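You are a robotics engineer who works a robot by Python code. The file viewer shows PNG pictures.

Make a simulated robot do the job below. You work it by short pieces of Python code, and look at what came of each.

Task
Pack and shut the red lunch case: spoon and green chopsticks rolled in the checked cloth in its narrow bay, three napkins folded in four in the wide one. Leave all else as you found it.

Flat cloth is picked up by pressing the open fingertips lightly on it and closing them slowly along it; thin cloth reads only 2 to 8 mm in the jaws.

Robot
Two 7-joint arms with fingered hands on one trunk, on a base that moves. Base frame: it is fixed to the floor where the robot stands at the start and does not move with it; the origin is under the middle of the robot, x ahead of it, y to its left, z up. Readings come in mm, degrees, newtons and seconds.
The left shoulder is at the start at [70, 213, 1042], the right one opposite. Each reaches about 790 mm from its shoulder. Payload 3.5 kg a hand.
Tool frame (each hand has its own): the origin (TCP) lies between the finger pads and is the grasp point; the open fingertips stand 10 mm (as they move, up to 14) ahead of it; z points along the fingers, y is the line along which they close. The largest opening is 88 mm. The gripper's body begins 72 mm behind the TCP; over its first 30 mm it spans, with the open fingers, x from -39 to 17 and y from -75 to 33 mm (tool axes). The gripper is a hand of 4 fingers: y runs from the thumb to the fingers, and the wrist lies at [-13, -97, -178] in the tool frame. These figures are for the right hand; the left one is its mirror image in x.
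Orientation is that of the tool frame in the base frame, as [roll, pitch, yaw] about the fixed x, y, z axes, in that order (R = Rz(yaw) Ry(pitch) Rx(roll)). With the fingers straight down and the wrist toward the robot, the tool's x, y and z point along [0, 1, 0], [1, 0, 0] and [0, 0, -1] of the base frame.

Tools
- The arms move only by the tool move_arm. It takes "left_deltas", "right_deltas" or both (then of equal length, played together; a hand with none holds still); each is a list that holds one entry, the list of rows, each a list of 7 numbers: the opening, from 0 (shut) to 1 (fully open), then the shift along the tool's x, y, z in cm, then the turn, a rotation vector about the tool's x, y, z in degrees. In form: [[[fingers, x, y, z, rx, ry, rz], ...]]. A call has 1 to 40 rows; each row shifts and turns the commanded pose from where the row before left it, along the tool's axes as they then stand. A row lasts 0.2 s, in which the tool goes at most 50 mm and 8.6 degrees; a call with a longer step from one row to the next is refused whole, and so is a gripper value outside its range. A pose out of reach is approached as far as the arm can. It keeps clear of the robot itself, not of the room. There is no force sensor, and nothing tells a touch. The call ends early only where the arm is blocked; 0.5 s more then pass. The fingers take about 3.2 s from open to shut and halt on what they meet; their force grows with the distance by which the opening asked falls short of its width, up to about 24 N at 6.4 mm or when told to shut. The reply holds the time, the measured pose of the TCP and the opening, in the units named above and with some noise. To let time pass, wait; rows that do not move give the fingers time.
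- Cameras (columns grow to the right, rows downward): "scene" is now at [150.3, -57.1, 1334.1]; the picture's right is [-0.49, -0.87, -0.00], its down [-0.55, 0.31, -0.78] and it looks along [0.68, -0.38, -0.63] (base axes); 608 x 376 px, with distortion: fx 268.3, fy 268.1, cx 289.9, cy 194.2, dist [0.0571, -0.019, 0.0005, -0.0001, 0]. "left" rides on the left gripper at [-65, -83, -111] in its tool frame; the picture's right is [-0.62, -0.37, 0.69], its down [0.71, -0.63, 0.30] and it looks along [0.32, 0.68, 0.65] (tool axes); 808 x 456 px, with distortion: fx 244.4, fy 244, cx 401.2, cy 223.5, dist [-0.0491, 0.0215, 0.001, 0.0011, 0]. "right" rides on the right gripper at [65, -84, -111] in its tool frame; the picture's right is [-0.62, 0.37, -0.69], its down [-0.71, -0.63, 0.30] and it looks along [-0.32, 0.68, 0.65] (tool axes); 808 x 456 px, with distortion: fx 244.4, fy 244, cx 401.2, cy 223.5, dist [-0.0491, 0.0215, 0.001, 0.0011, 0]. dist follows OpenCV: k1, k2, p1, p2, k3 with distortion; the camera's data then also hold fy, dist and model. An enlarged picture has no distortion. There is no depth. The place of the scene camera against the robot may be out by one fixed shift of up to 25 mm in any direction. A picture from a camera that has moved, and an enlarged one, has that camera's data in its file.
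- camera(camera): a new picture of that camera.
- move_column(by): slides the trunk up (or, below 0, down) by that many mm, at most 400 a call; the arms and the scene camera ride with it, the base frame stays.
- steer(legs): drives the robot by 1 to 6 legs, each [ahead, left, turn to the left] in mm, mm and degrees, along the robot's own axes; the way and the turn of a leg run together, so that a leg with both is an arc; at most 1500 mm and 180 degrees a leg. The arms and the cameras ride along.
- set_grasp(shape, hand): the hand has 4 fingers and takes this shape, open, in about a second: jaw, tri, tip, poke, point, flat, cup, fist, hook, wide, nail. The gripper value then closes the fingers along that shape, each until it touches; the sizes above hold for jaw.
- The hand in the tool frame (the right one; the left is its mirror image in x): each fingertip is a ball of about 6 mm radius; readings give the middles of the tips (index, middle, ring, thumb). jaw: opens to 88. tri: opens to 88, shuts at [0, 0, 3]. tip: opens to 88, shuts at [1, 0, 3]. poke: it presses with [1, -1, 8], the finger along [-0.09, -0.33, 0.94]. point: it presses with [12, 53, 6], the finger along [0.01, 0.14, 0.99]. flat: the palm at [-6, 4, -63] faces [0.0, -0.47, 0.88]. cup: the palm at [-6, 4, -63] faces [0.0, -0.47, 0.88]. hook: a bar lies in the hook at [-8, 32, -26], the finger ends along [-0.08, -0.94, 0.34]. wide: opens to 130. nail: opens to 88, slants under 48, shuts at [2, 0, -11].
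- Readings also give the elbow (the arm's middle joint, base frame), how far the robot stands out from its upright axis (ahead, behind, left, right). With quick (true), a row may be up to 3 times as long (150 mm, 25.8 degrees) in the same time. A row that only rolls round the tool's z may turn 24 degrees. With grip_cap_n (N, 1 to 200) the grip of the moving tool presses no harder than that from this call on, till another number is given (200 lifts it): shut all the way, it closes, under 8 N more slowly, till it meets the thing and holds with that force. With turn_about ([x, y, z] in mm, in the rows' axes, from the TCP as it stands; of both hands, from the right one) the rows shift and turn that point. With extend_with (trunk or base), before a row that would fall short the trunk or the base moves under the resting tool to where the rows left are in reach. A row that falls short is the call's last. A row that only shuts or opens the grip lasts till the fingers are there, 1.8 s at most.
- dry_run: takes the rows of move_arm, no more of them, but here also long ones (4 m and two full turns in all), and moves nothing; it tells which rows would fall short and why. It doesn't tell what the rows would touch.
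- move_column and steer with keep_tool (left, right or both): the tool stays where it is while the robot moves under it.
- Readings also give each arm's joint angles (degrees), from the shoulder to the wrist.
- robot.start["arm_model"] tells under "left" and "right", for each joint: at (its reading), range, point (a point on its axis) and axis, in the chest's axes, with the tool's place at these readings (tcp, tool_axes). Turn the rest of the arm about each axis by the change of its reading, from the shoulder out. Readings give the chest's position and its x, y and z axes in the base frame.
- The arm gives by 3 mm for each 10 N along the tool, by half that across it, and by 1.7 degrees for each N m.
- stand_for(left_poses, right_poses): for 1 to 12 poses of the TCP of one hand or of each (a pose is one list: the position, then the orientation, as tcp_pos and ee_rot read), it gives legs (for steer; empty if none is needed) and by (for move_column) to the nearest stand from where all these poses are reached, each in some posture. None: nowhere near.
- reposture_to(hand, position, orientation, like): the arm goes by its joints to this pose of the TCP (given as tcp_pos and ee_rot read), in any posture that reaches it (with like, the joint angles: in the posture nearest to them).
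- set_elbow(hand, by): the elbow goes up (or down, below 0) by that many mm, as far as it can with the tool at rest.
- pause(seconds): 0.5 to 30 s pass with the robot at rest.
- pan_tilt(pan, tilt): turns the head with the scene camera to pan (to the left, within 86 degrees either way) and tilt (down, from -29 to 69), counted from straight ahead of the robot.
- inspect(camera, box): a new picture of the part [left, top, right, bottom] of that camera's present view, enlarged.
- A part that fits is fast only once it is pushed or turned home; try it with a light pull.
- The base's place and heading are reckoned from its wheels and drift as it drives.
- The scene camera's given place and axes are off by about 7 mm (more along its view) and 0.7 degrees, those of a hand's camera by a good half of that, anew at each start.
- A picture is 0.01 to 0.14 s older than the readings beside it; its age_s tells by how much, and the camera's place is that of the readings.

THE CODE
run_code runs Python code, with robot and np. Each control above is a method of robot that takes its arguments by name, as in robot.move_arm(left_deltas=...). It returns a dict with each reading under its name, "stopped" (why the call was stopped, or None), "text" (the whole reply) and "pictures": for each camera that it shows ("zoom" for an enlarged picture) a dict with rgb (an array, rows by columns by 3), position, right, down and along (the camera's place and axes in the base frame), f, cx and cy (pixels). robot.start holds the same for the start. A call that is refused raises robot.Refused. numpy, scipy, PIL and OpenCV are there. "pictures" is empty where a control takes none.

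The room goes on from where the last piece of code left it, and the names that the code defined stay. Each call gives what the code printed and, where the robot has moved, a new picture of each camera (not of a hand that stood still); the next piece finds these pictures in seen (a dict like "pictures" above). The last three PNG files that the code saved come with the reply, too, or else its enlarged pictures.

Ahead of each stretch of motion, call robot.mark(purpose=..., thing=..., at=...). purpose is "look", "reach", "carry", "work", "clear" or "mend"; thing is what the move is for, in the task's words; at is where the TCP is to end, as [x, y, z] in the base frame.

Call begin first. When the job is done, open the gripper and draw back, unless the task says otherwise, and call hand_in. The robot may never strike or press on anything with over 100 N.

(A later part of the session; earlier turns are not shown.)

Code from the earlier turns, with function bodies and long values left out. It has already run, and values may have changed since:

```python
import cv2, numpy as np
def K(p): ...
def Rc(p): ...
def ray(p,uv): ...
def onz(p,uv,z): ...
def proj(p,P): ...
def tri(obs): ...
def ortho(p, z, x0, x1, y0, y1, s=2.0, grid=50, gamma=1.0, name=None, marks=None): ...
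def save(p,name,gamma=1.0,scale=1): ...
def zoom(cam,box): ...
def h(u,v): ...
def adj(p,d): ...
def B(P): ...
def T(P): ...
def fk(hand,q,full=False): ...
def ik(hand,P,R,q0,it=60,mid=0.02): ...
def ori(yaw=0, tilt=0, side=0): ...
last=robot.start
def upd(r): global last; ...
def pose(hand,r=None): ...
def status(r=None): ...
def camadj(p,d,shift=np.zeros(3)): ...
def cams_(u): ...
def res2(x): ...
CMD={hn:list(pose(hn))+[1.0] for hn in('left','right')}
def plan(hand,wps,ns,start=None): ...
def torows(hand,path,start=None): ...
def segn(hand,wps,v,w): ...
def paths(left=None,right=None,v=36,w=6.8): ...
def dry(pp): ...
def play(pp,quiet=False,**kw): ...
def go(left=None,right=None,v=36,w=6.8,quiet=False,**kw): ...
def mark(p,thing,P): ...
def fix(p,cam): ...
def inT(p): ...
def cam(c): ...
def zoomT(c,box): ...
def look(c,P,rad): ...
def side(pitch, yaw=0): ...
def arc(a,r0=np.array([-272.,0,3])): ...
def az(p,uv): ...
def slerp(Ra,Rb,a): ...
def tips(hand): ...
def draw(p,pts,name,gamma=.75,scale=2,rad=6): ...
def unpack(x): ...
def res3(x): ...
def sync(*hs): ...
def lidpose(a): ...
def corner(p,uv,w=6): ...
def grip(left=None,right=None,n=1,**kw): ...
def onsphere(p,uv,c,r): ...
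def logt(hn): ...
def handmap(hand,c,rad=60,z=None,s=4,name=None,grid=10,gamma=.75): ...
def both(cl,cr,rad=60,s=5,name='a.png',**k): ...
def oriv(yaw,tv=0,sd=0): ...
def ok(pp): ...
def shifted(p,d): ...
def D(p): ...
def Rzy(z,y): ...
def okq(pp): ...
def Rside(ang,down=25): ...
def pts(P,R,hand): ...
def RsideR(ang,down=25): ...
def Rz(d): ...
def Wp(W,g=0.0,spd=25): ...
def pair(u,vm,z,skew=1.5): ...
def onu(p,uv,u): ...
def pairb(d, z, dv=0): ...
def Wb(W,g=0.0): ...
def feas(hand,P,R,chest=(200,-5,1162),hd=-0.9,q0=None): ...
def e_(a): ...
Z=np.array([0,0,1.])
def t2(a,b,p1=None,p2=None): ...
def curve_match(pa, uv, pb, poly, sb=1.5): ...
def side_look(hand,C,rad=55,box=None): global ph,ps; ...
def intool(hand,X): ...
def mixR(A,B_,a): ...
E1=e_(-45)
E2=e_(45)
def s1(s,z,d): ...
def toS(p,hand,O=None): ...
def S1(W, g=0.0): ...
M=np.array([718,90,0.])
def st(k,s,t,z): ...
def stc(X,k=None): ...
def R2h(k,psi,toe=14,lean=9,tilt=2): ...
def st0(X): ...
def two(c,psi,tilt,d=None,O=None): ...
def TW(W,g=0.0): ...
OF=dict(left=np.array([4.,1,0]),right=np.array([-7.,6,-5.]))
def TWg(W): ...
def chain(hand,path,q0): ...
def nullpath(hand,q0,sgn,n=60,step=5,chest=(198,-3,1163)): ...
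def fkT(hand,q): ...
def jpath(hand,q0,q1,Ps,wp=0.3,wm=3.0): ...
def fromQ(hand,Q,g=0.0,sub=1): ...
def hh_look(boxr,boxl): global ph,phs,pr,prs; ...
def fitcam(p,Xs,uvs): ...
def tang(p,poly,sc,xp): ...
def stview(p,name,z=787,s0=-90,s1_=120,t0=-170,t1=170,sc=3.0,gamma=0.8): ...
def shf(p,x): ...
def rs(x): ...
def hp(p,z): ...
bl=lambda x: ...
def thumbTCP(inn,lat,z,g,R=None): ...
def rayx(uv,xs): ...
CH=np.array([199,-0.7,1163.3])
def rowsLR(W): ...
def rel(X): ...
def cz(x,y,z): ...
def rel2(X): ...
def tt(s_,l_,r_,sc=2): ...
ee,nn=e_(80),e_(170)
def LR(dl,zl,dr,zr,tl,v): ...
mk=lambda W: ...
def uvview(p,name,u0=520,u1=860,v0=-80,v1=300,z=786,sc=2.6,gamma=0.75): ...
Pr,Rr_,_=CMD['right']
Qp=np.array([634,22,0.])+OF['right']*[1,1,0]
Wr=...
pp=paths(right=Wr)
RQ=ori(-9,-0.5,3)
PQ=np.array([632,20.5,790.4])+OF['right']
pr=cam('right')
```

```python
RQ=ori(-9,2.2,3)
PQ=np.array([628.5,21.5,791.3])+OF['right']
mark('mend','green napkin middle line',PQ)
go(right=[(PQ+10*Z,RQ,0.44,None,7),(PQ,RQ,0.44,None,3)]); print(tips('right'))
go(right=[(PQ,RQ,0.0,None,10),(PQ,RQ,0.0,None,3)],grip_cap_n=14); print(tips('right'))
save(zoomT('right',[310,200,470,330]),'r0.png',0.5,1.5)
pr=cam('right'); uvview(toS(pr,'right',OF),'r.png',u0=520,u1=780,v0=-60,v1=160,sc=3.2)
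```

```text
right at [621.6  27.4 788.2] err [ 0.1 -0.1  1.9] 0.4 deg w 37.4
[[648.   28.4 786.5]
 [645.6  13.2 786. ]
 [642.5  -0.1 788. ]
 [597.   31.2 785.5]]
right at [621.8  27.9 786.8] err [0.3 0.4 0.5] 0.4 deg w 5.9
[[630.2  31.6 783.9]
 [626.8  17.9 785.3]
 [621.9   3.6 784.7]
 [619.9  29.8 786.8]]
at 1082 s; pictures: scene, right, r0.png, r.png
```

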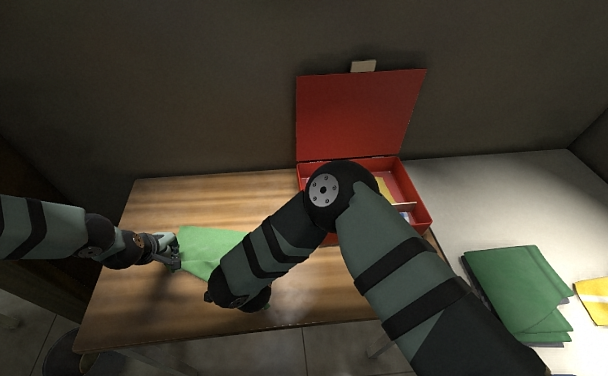

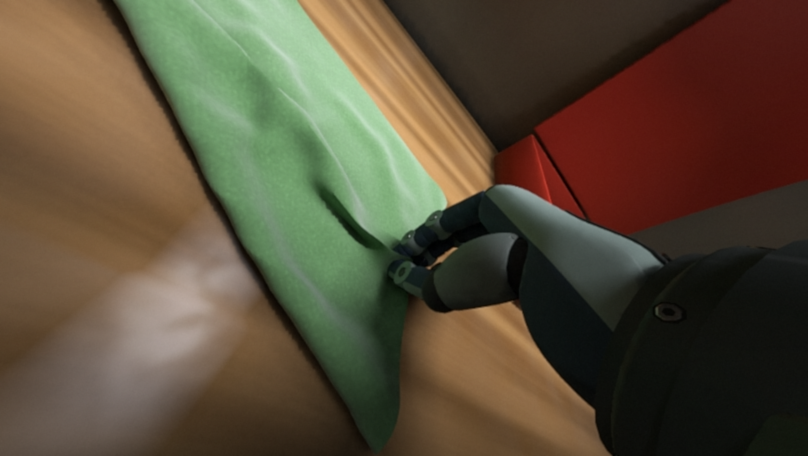

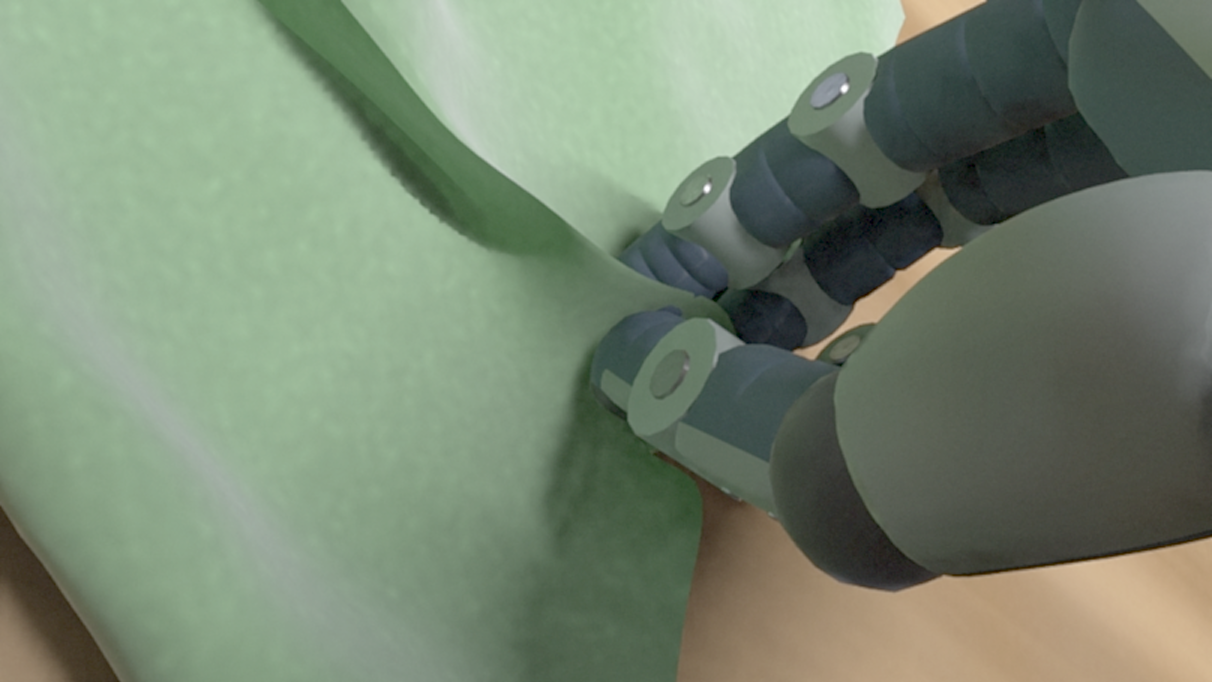

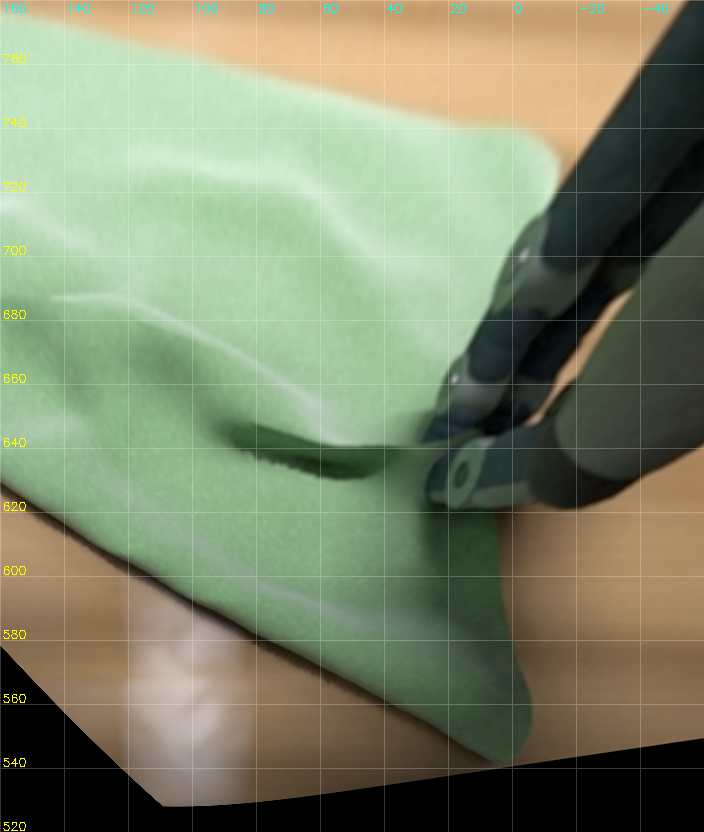

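```python
Pl,Rl_,_=CMD['left']; Pr,Rr_,_=CMD['right']
a_,b_=Pl-OF['left'],Pr-OF['right']; dR=np.linalg.norm((a_-b_)[:2]); print(dR)
def RW(s,z,yl,yr,tl,v,t=0,g=0,d=None,n=1):
    d=d or dR-2
    return (st('left',s,t+d/2,z),ori(yl,tl),g,v,n),(st('right',s,t-d/2,z),ori(yr,tl),g,v,n)
Wu=[((Pl+20*Z,Rl_,0,8),(Pr+28*Z,Rr_,0,8)),((Pl+[8,0,80],ori(-12,-4),0,16),(Pr+[-8,10,94],ori(-12,0),0,16)),RW(-92,955,-32,-24,0,16)]
Wlay=[RW(-98,926,-33,-25,0,10),RW(-85,906,-33,-25,2,8),RW(-35,893,-33,-24,6,12),RW(18,868,-33,-22,10,14),RW(56,834,-33,-20,14,14),RW(80,803,-33,-20,18,10)]
pp=mk(Wu+Wlay); print(len(pp['left']),ok(pp)); print([round(np.linalg.norm(a[0]-OF['left']-b[0]+OF['right'])) for a,b in zip(pp['left'],pp['right'])])
for w in [Wu[-1],Wlay[2],Wlay[-1]]: print([feas(k,x[0],x[1],CH,q0=np.array(last[k+'_joint angles'],float)) for k,x in zip(('left','right'),w)])
```

```text
214.78543049504538
39 rows: right hand would fall short: row 13, 14, 15, 16, 17 (row 13: the arm would meet the robot's body; short by 19.0 mm and 2.0 degrees; another posture of the arm reaches the last pose; with extend_with the robot looks for a place from which the rows are in reach)
39 False
[215, 215, 215, 215, 215, 214, 212, 211, 210, 208, 206, 206, 208, 211, 213, 213, 213, 213, 213, 213, 213, 213, 213, 213, 213, 213, 213, 213, 213, 213, 213, 213, 213, 213, 213, 213, 213, 213, 213]
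[([130, 50, 36, 106, 28, -4, -66], 0, 0, 38), ([128, -23, 70, 101, 79, -7, 56], 26, 5, 0)]
[([119, 37, 26, 98, 4, 2, -62], 0, 0, 46), ([112, -23, 61, 99, 84, 10, 57], 14, 3, 0)]
[([92, 21, 31, 69, -14, 8, -59], 0, 0, 44), ([94, -20, 40, 90, 79, 36, 51], 0, 0, 3)]
at 1082 s; pictures: scene
```

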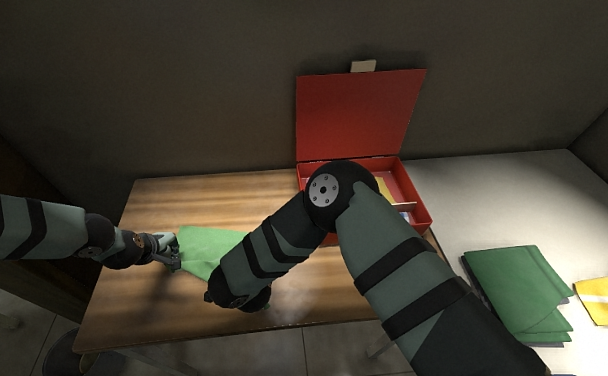

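```python
q0r=np.array(last['right_joint angles'],float)
for yr,sd in [(0,0),(-8,0),(-10,15),(-18,15),(-18,25),(-25,25)]:
    print(yr,sd,[feas('right',st('right',s,-106,z),ori(yr,tl,sd),CH,q0=q0r)[1:] for s,z,tl in [(-85,955,0),(-85,906,2),(-35,893,6),(18,868,10),(80,803,18)]],feas('right',st('right',-85,-106,906),ori(yr,2,sd),CH,q0=q0r)[0])
```

```text
0 0 [(0, 0, 4), (0, 0, 0), (0, 0, 5), (0, 0, 11), (0, 0, 22)] [120, -23, 64, 111, 71, 16, 43]
-8 0 [(0, 0, 1), (11, 2, 0), (0, 0, 1), (0, 0, 6), (0, 0, 11)] [117, -23, 66, 107, 78, 12, 48]
-10 15 [(0, 0, 8), (0, 0, 3), (0, 0, 8), (0, 0, 16), (0, 0, 35)] [119, -20, 63, 118, 70, 25, 62]
-18 15 [(0, 0, 4), (3, 1, 0), (0, 0, 3), (0, 0, 8), (0, 0, 12)] [118, -23, 64, 115, 75, 20, 70]
-18 25 [(0, 0, 6), (0, 0, 1), (0, 0, 6), (0, 0, 14), (0, 0, 33)] [118, -22, 61, 121, 73, 31, 80]
-25 25 [(0, 0, 2), (8, 1, 0), (0, 0, 1), (0, 0, 6), (0, 0, 31)] [115, -23, 63, 117, 81, 27, 87]
at 1082 s; pictures: none, as the robot has not moved
```

```python
def RW(s,z,az,yl,yr,tl,v,t=0,g=0,d=None,n=1,sd=14):
    d=d or dR-2; c=M+s*E1+t*E2+z*Z
    return (c+d/2*e_(az)+OF['left'],ori(yl,tl),g,v,n),(c-d/2*e_(az)+OF['right'],ori(yr,tl,sd),g,v,n)
Wu=[((Pl+20*Z,Rl_,0,8),(Pr+28*Z,Rr_,0,8)),((Pl+[8,-4,80],ori(-12,-4),0,16),(Pr+[-6,4,94],ori(-9,0,8),0,16)),RW(-70,955,52,-28,-10,0,16,t=-4)]
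Wlay=[RW(-78,926,50,-30,-10,0,10,t=-4),RW(-66,906,49,-30,-10,2,8,t=-3),RW(-22,893,47,-31,-12,6,12),RW(27,868,46,-32,-15,10,14),RW(64,834,45,-33,-18,14,14),RW(86,803,45,-33,-20,18,10)]
pp=mk(Wu+Wlay); print(len(pp['left'])); print([round(np.linalg.norm(a[0]-OF['left']-b[0]+OF['right'])) for a,b in zip(pp['left'],pp['right'])])
if ok(pp):
    mark('work','green napkin (first fold)',Wu[-1][1][0]); play(mk(Wu)); status()
    ps=look('scene',M-70*E1+890*Z,170); save(ps,'s.png',0.6,2)
    pr=cam('right'); save(pr,'r.png',0.7,1.5); pl=cam('left'); save(pl,'l.png',0.7,1.5)
```

```text
41
[215, 215, 215, 215, 215, 214, 213, 212, 211, 210, 209, 210, 211, 212, 213, 213, 213, 213, 213, 213, 213, 213, 213, 213, 213, 213, 213, 213, 213, 213, 213, 213, 213, 213, 213, 213, 213, 213, 213, 213, 213]
left at [734.6 223.  955. ] err [-0.6  1.5 -0. ] 0.2 deg w 3.1
right at [593.9  59.9 949.6] err [ 0.7  1.  -0.4] 0.1 deg w 0.0
left [734.6 223.  955. ] z [0.0, -0.0, -1.0] y [0.88, -0.47, 0.0] w 3.1 jaw q [139.0, 37.0, 17.0, 109.0, 12.0, -2.0, -52.0] elb [ 452.  380. 1327.]
right [593.9  59.9 949.6] z [0.04, 0.24, -0.97] y [0.99, -0.17, 0.0] w 0.0 jaw q [125.0, -9.0, 67.0, 121.0, 68.0, 18.0, 53.0] elb [ 504. -143. 1320.]
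t 1085.3 stopped None chest [ 198.9    1.8 1163.9] base [184.6, -45.8, -15.3]
at 1086 s; pictures: scene, right, left, s.png, r.png, l.png
```

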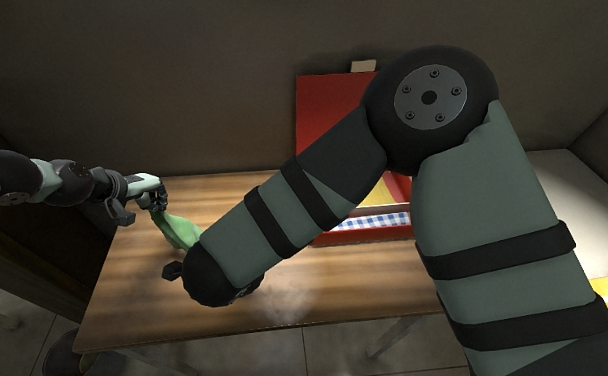

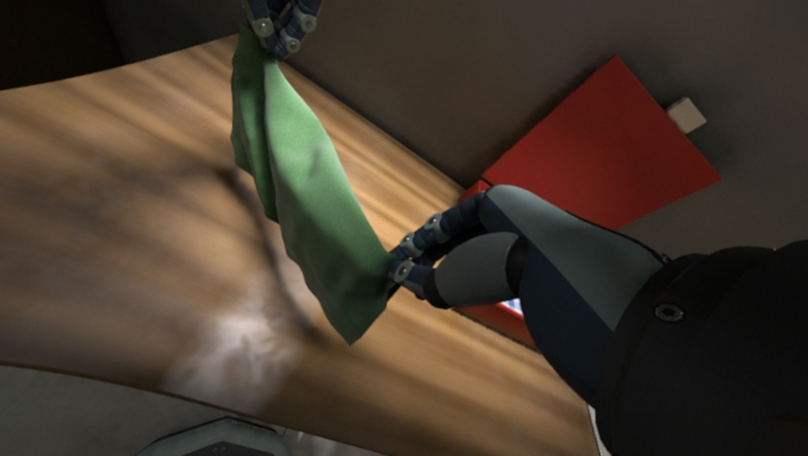

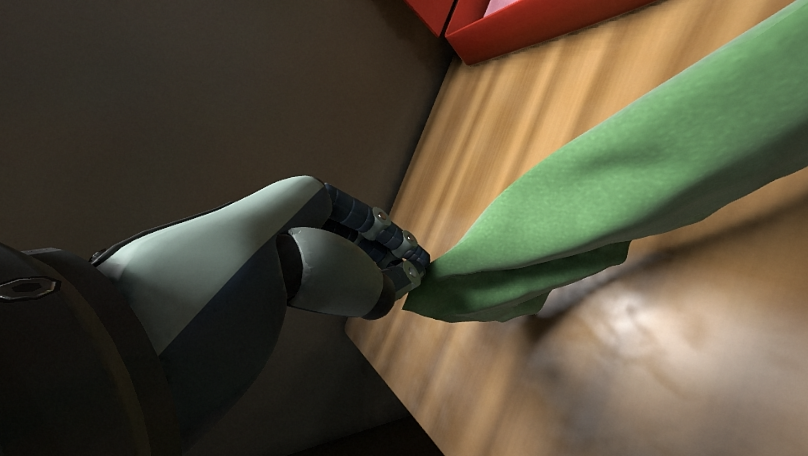

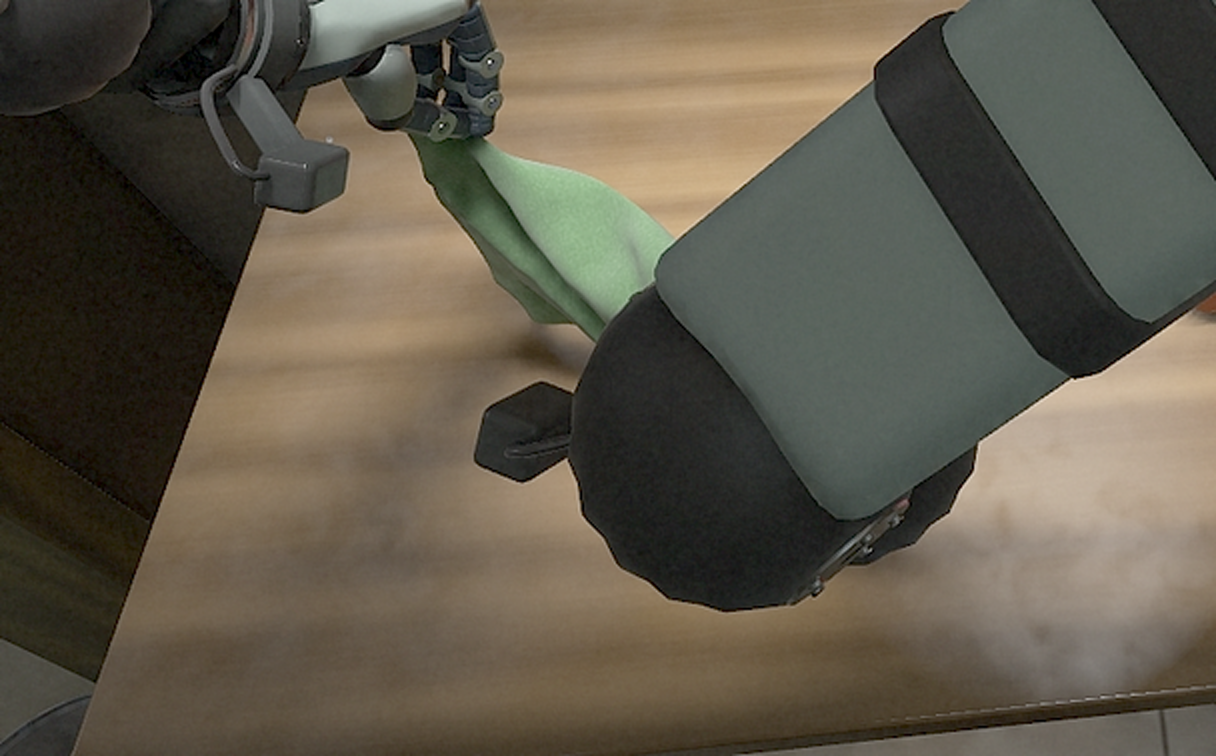

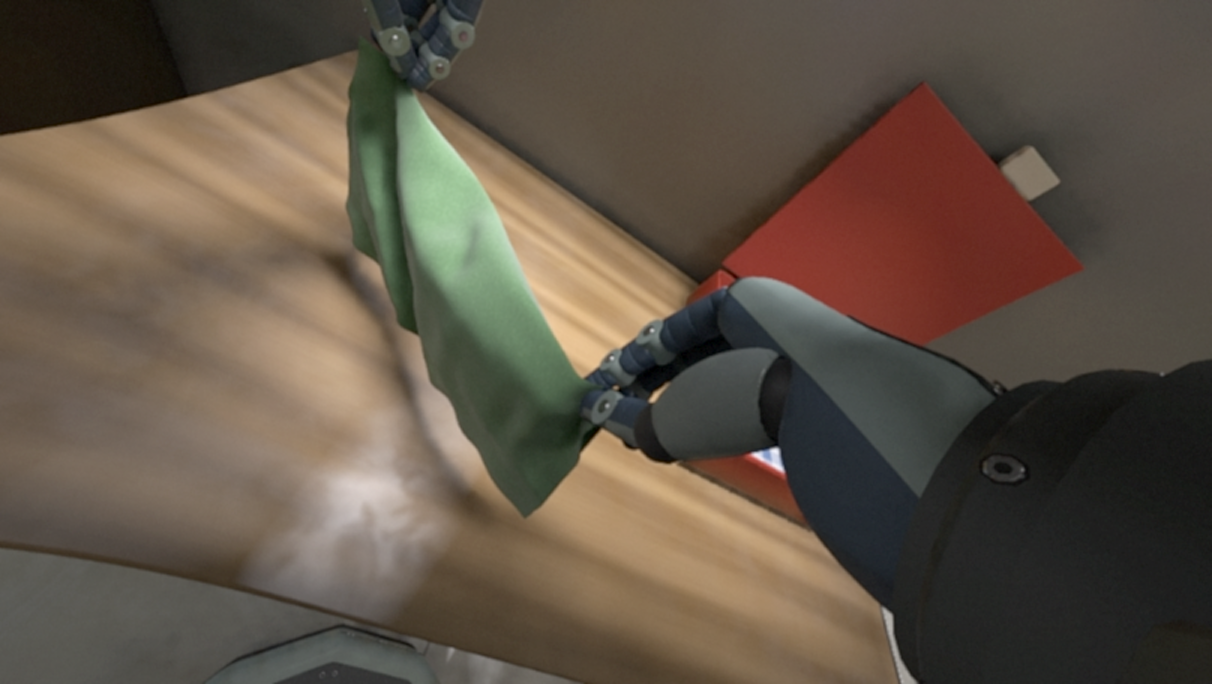

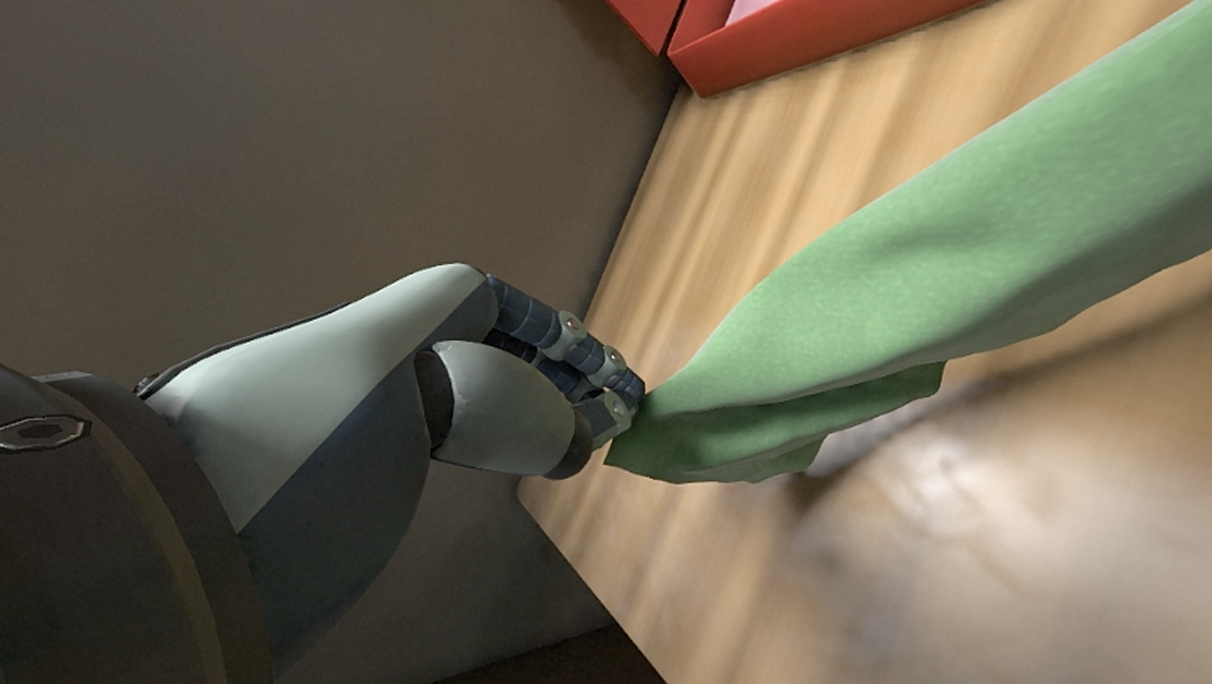

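```python
ps=look('scene',st('left',-70,70,890)-OF['left'],80); save(ps,'s.png',0.55,2)
pr=zoomT('right',[150,10,470,370]); save(pr,'r.png',0.55,1.5)
pl=zoomT('left',[390,150,808,380]); save(pl,'l.png',0.55,1.5)
print(tips('right'))
```

```text
[[601.3  63.9 946.6]
 [595.8  51.2 945.3]
 [589.9  38.2 942.7]
 [592.2  61.9 948.9]]
at 1086 s; pictures: s.png, r.png, l.png
```

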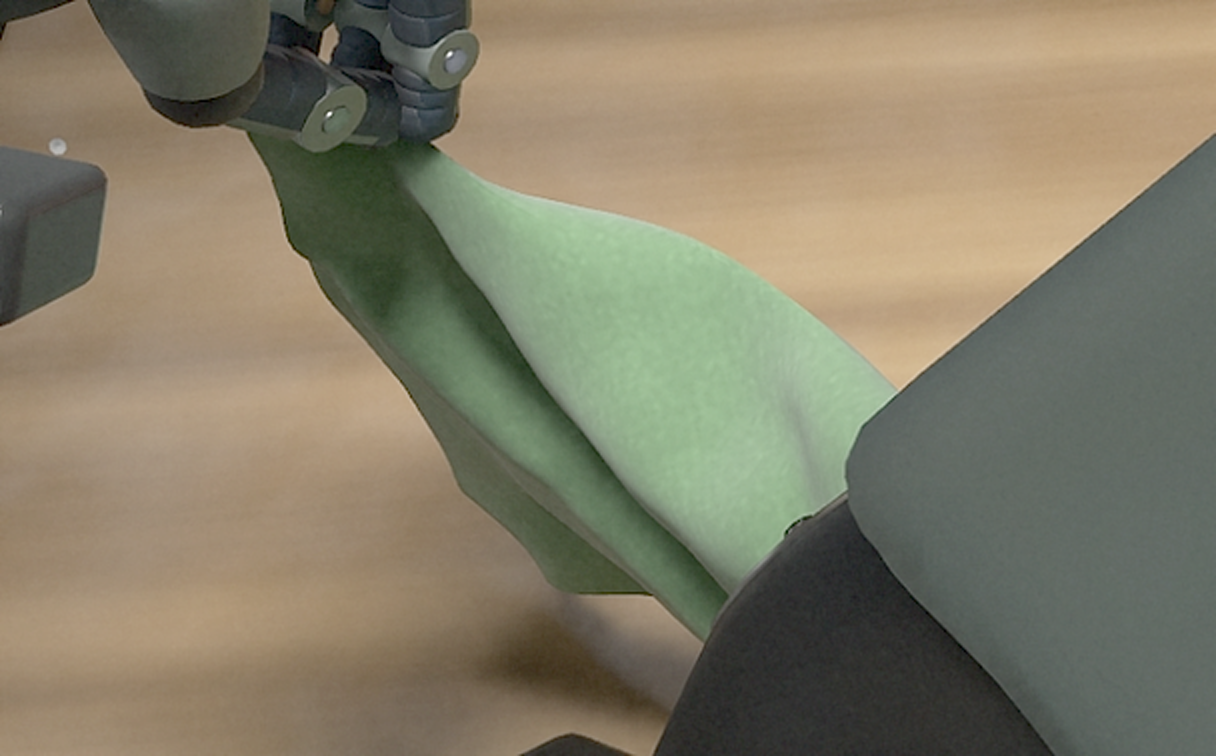

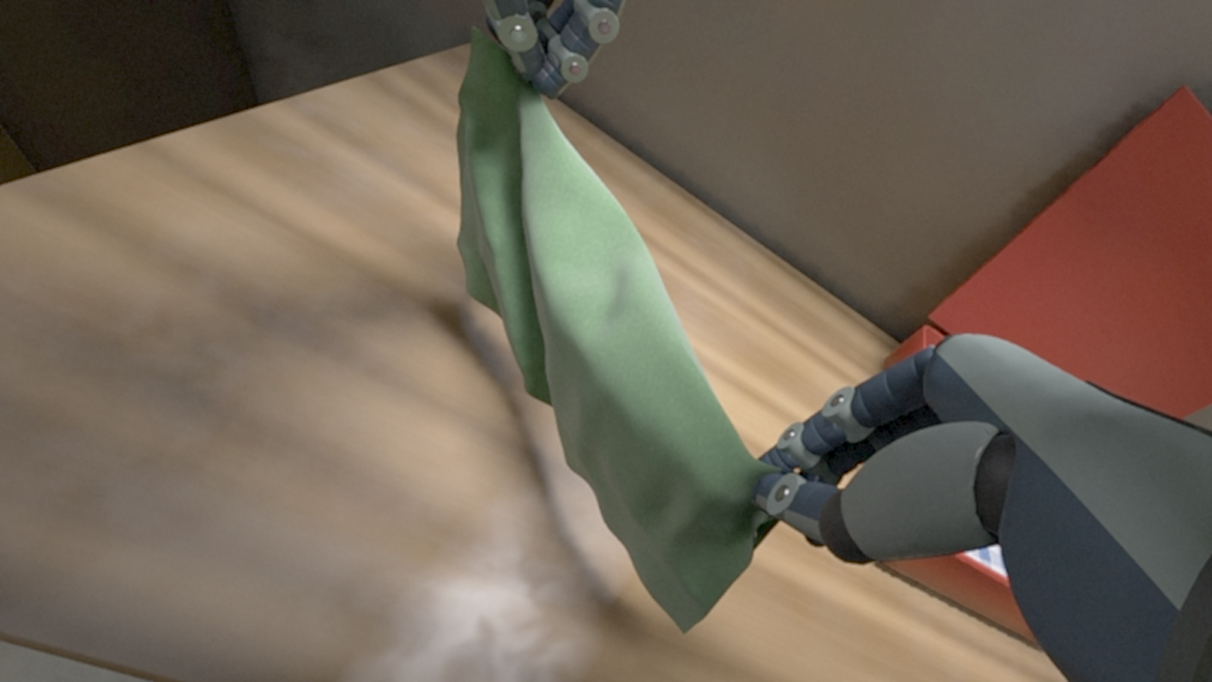

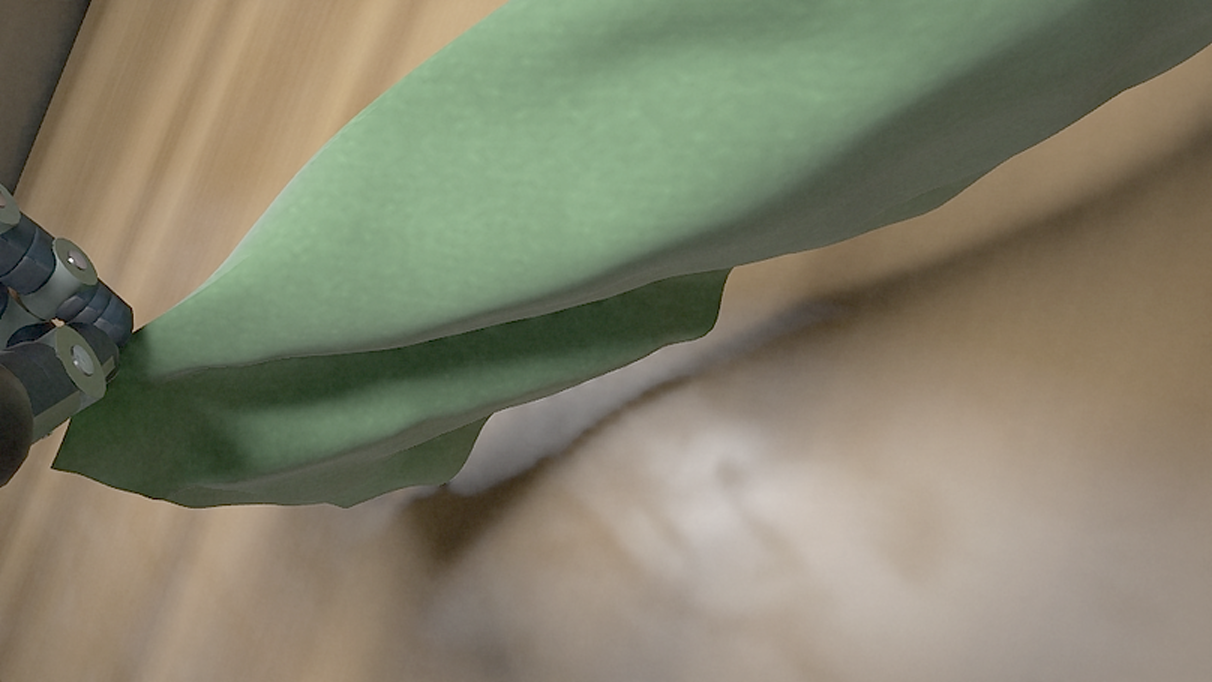

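```python
pl_=toS(pl,'left',OF); pr_=toS(pr,'right',OF)
PLs=pose('left')[0]-OF['left']; PRs=pose('right')[0]-OF['right']; ea=(PLs-PRs)*[1,1,0]; ea/=np.linalg.norm(ea); en=np.array([ea[1],-ea[0],0])
def rel3(X): X=np.array(X)-PLs; return np.array([X@ea,X@en,X[2]]).round(0)
for nm,x in dict(Hend=(None,(52,467),(473,28)),A=((460,487),(345,507),(458,243)),B=((553,592),(447,485),(470,293)),C=(None,(712,335),(527,390)),C2=(None,(733,268),(550,404)),D=(None,(935,212),(568,465))).items():
    r_=tt(*x); print(nm,r_,rel3(r_[0]))
print('R',rel3(PRs))
for z in (815,825,835,845): print(z,rel3(onz(pr_,np.array([686,632])/1.5,z)))
```

```text
Hend (array([737.9, 248.7, 945.9]), [0.2, 0.2]) [ 26. -10.  -9.]
A (array([724.8, 246.3, 830.5]), [2.6, 0.8, 2.2]) [  16.  -19. -125.]
B (array([704.8, 227. , 818.7]), [2.6, 1.2, 3.3]) [ -12.  -23. -136.]
C (array([660.9, 164.1, 823.1]), [1.6, 1.6]) [ -88.  -20. -132.]
C2 (array([660. , 148.2, 825. ]), [0.1, 0.1]) [-102.  -11. -130.]
D (array([633.5, 123.4, 818.1]), [1.8, 1.8]) [-137.  -17. -137.]
R [-212.   -0.   -0.]
815 [-251.    3. -140.]
825 [-250.   -1. -130.]
835 [-248.   -5. -120.]
845 [-247.   -9. -110.]
at 1086 s; pictures: none, as the robot has not moved
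```

```python
Wlay=[RW(-80,934,50,-30,-10,0,10,t=-4),RW(-70,915,49,-30,-10,2,8,t=-3),RW(-26,902,47,-31,-12,6,11),RW(24,876,46,-32,-15,10,13),RW(62,838,45,-33,-18,14,13),RW(86,804,45,-33,-20,18,10)]
pp=mk(Wlay); print(len(pp['left']))
if ok(pp):
    mark('work','green napkin (first fold)',Wlay[-1][1][0]); play(pp); status()
    kw=dict(s0=-90,s1_=130,t0=-160,t1=160,sc=3.2)
    stview(toS(cam('left'),'left',OF),'l.png',**kw); stview(toS(cam('right'),'right',OF),'r.png',**kw); stview(look('scene',[740,70,783],170),'s.png',**kw)
```

```text
26
left at [857.4 106.8 803.3] err [-0.7  1.4 -0.7] 0.2 deg w 0.0
right at [697.2 -39.4 798.8] err [ 0.7  0.6 -0.2] 0.4 deg w 0.0
left [857.4 106.8 803.3] z [0.26, -0.17, -0.95] y [0.8, -0.52, 0.31] w 0.0 jaw q [93.0, 20.0, 30.0, 69.0, -15.0, 8.0, -57.0] elb [ 554.  293. 1153.]
right [697.2 -39.4 798.8] z [0.36, 0.12, -0.92] y [0.9, -0.32, 0.31] w 0.0 jaw q [97.0, -14.0, 36.0, 100.0, 69.0, 50.0, 58.0] elb [ 546. -128. 1176.]
t 1091.8 stopped None chest [ 200.     1.3 1163.4] base [184.6, -45.8, -15.3]
at 1095 s; pictures: scene, right, left, l.png, r.png, s.png
```

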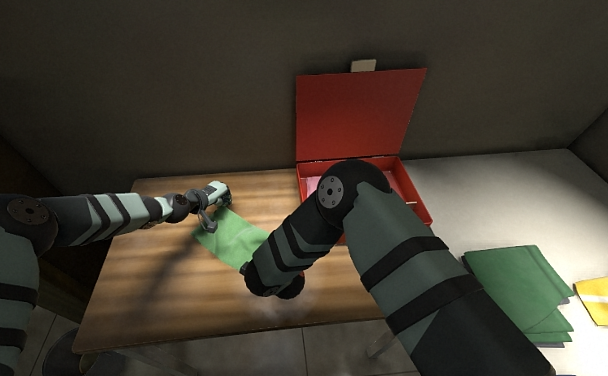

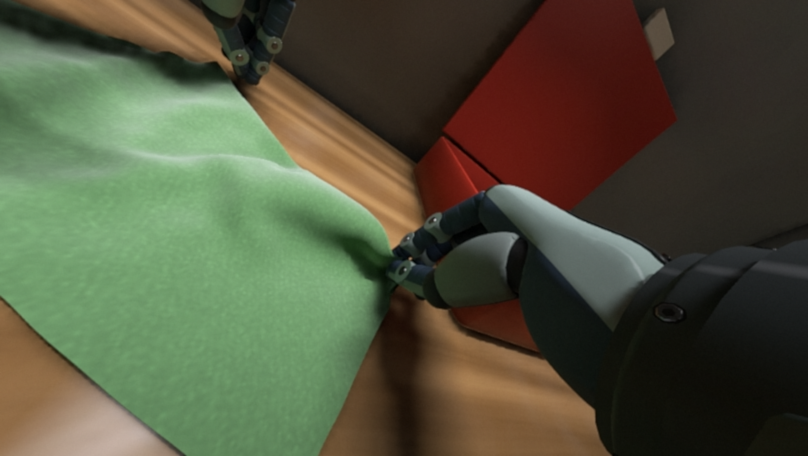

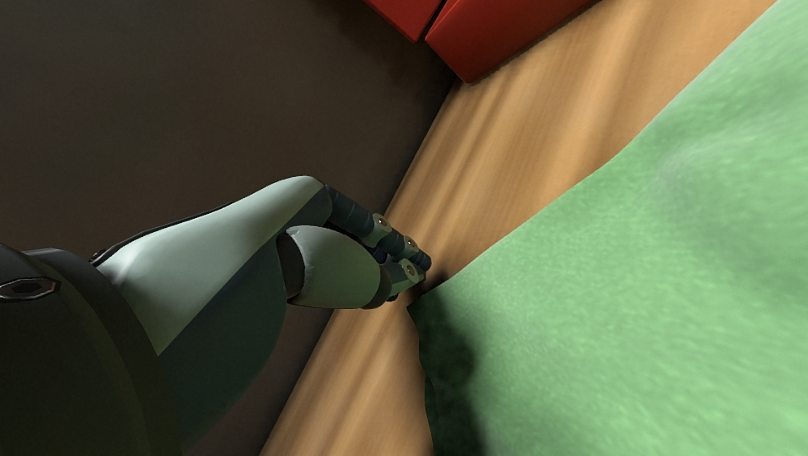

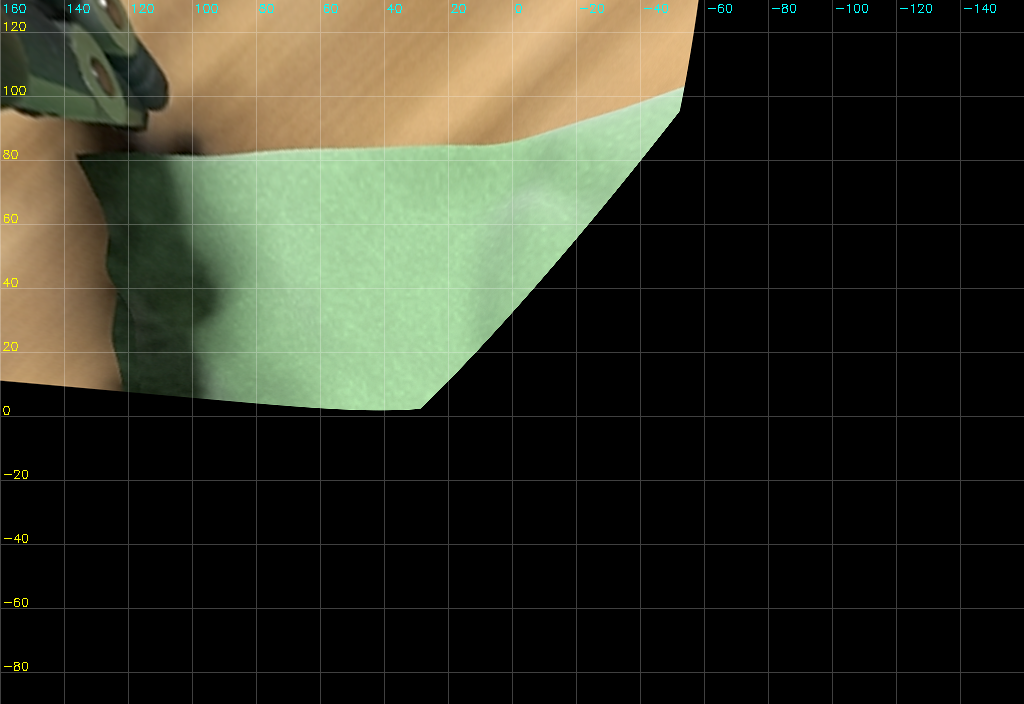

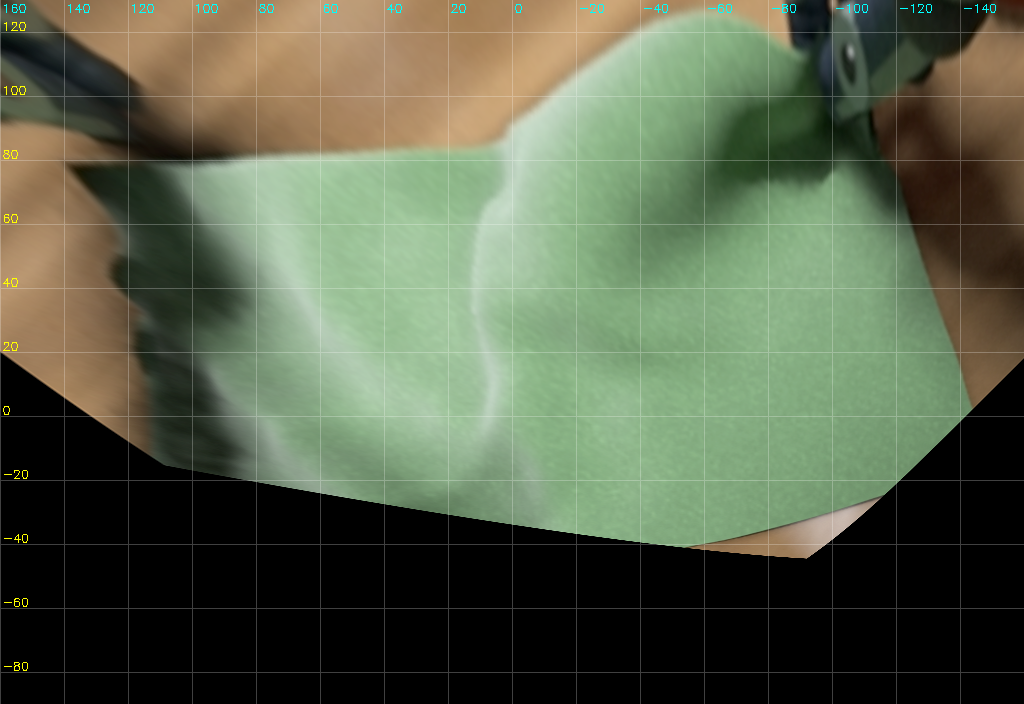

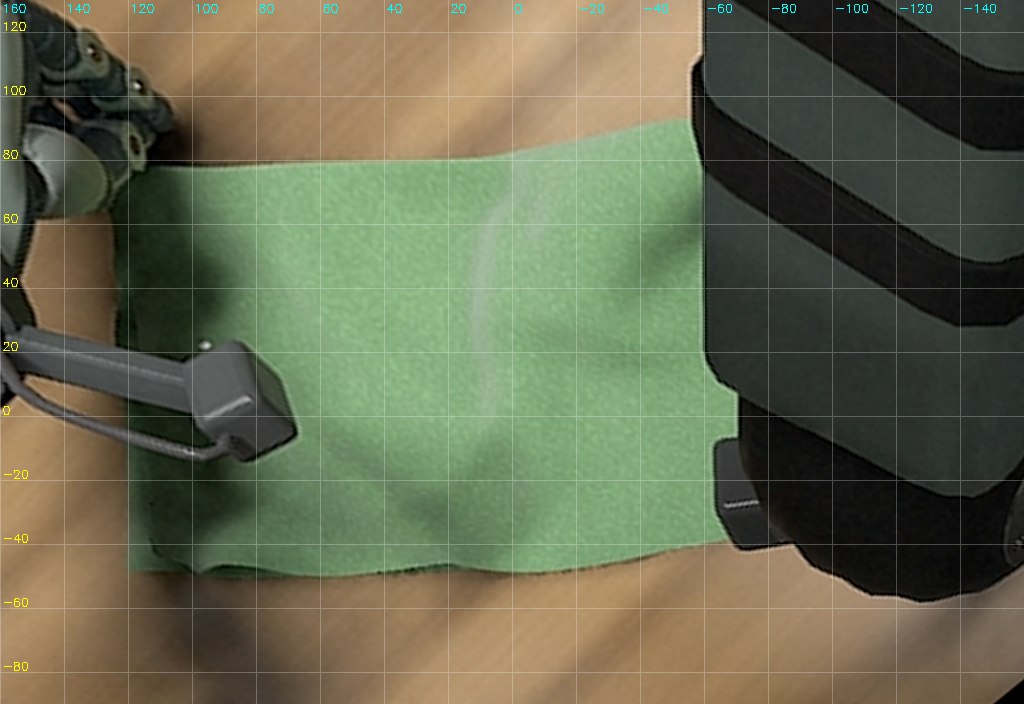

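```python
Pl,Rl_,_=CMD['left']; Pr,Rr_,_=CMD['right']
HL,HR=R2h('left',44,14,10,-0.5),R2h('right',44,14,10,-0.5)
P1=st('right',88,-117,799)
Wr=[(P1,Rr_,0.0,None,3),(P1+6*e_(-20)+2*Z,Rr_,0.3,None,4),(P1+12*e_(-20)-6*E2+26*Z,Rr_,0.34,9),(P1+8*e_(-20)+60*Z,mixR(Rr_,HR,.25),0.38,14)]
Wl=[(Pl+30*Z+4*E1,mixR(Rl_,HL,.1),0.15,None,3),(st('left',55,80,862),mixR(Rl_,HL,.45),0.35,None,4),(st('left',12,40,866),mixR(Rl_,HL,.78),0.45,None,3),(st('left',-24,10,862),HL,0.5,None,3)]
pp=paths(left=Wl,right=Wr); print(len(pp['left']))
if ok(pp):
    mark('clear','green napkin',Wr[-1][0]); play(pp)
    kw=dict(s0=-90,s1_=130,t0=-170,t1=150,sc=3.2)
    stview(toS(cam('left'),'left',OF),'l.png',**kw); stview(toS(cam('right'),'right',OF),'r.png',**kw); stview(look('scene',[740,70,783],170),'s.png',**kw)
```

```text
15
left at [711.6 116.9 862. ] err [-0.5  1.8  0. ] 0.3 deg w 40.6
right at [699.1 -51.1 854.3] err [1.1 0.6 0.3] 0.2 deg w 33.9
at 1100 s; pictures: scene, right, left, l.png, r.png, s.png
```

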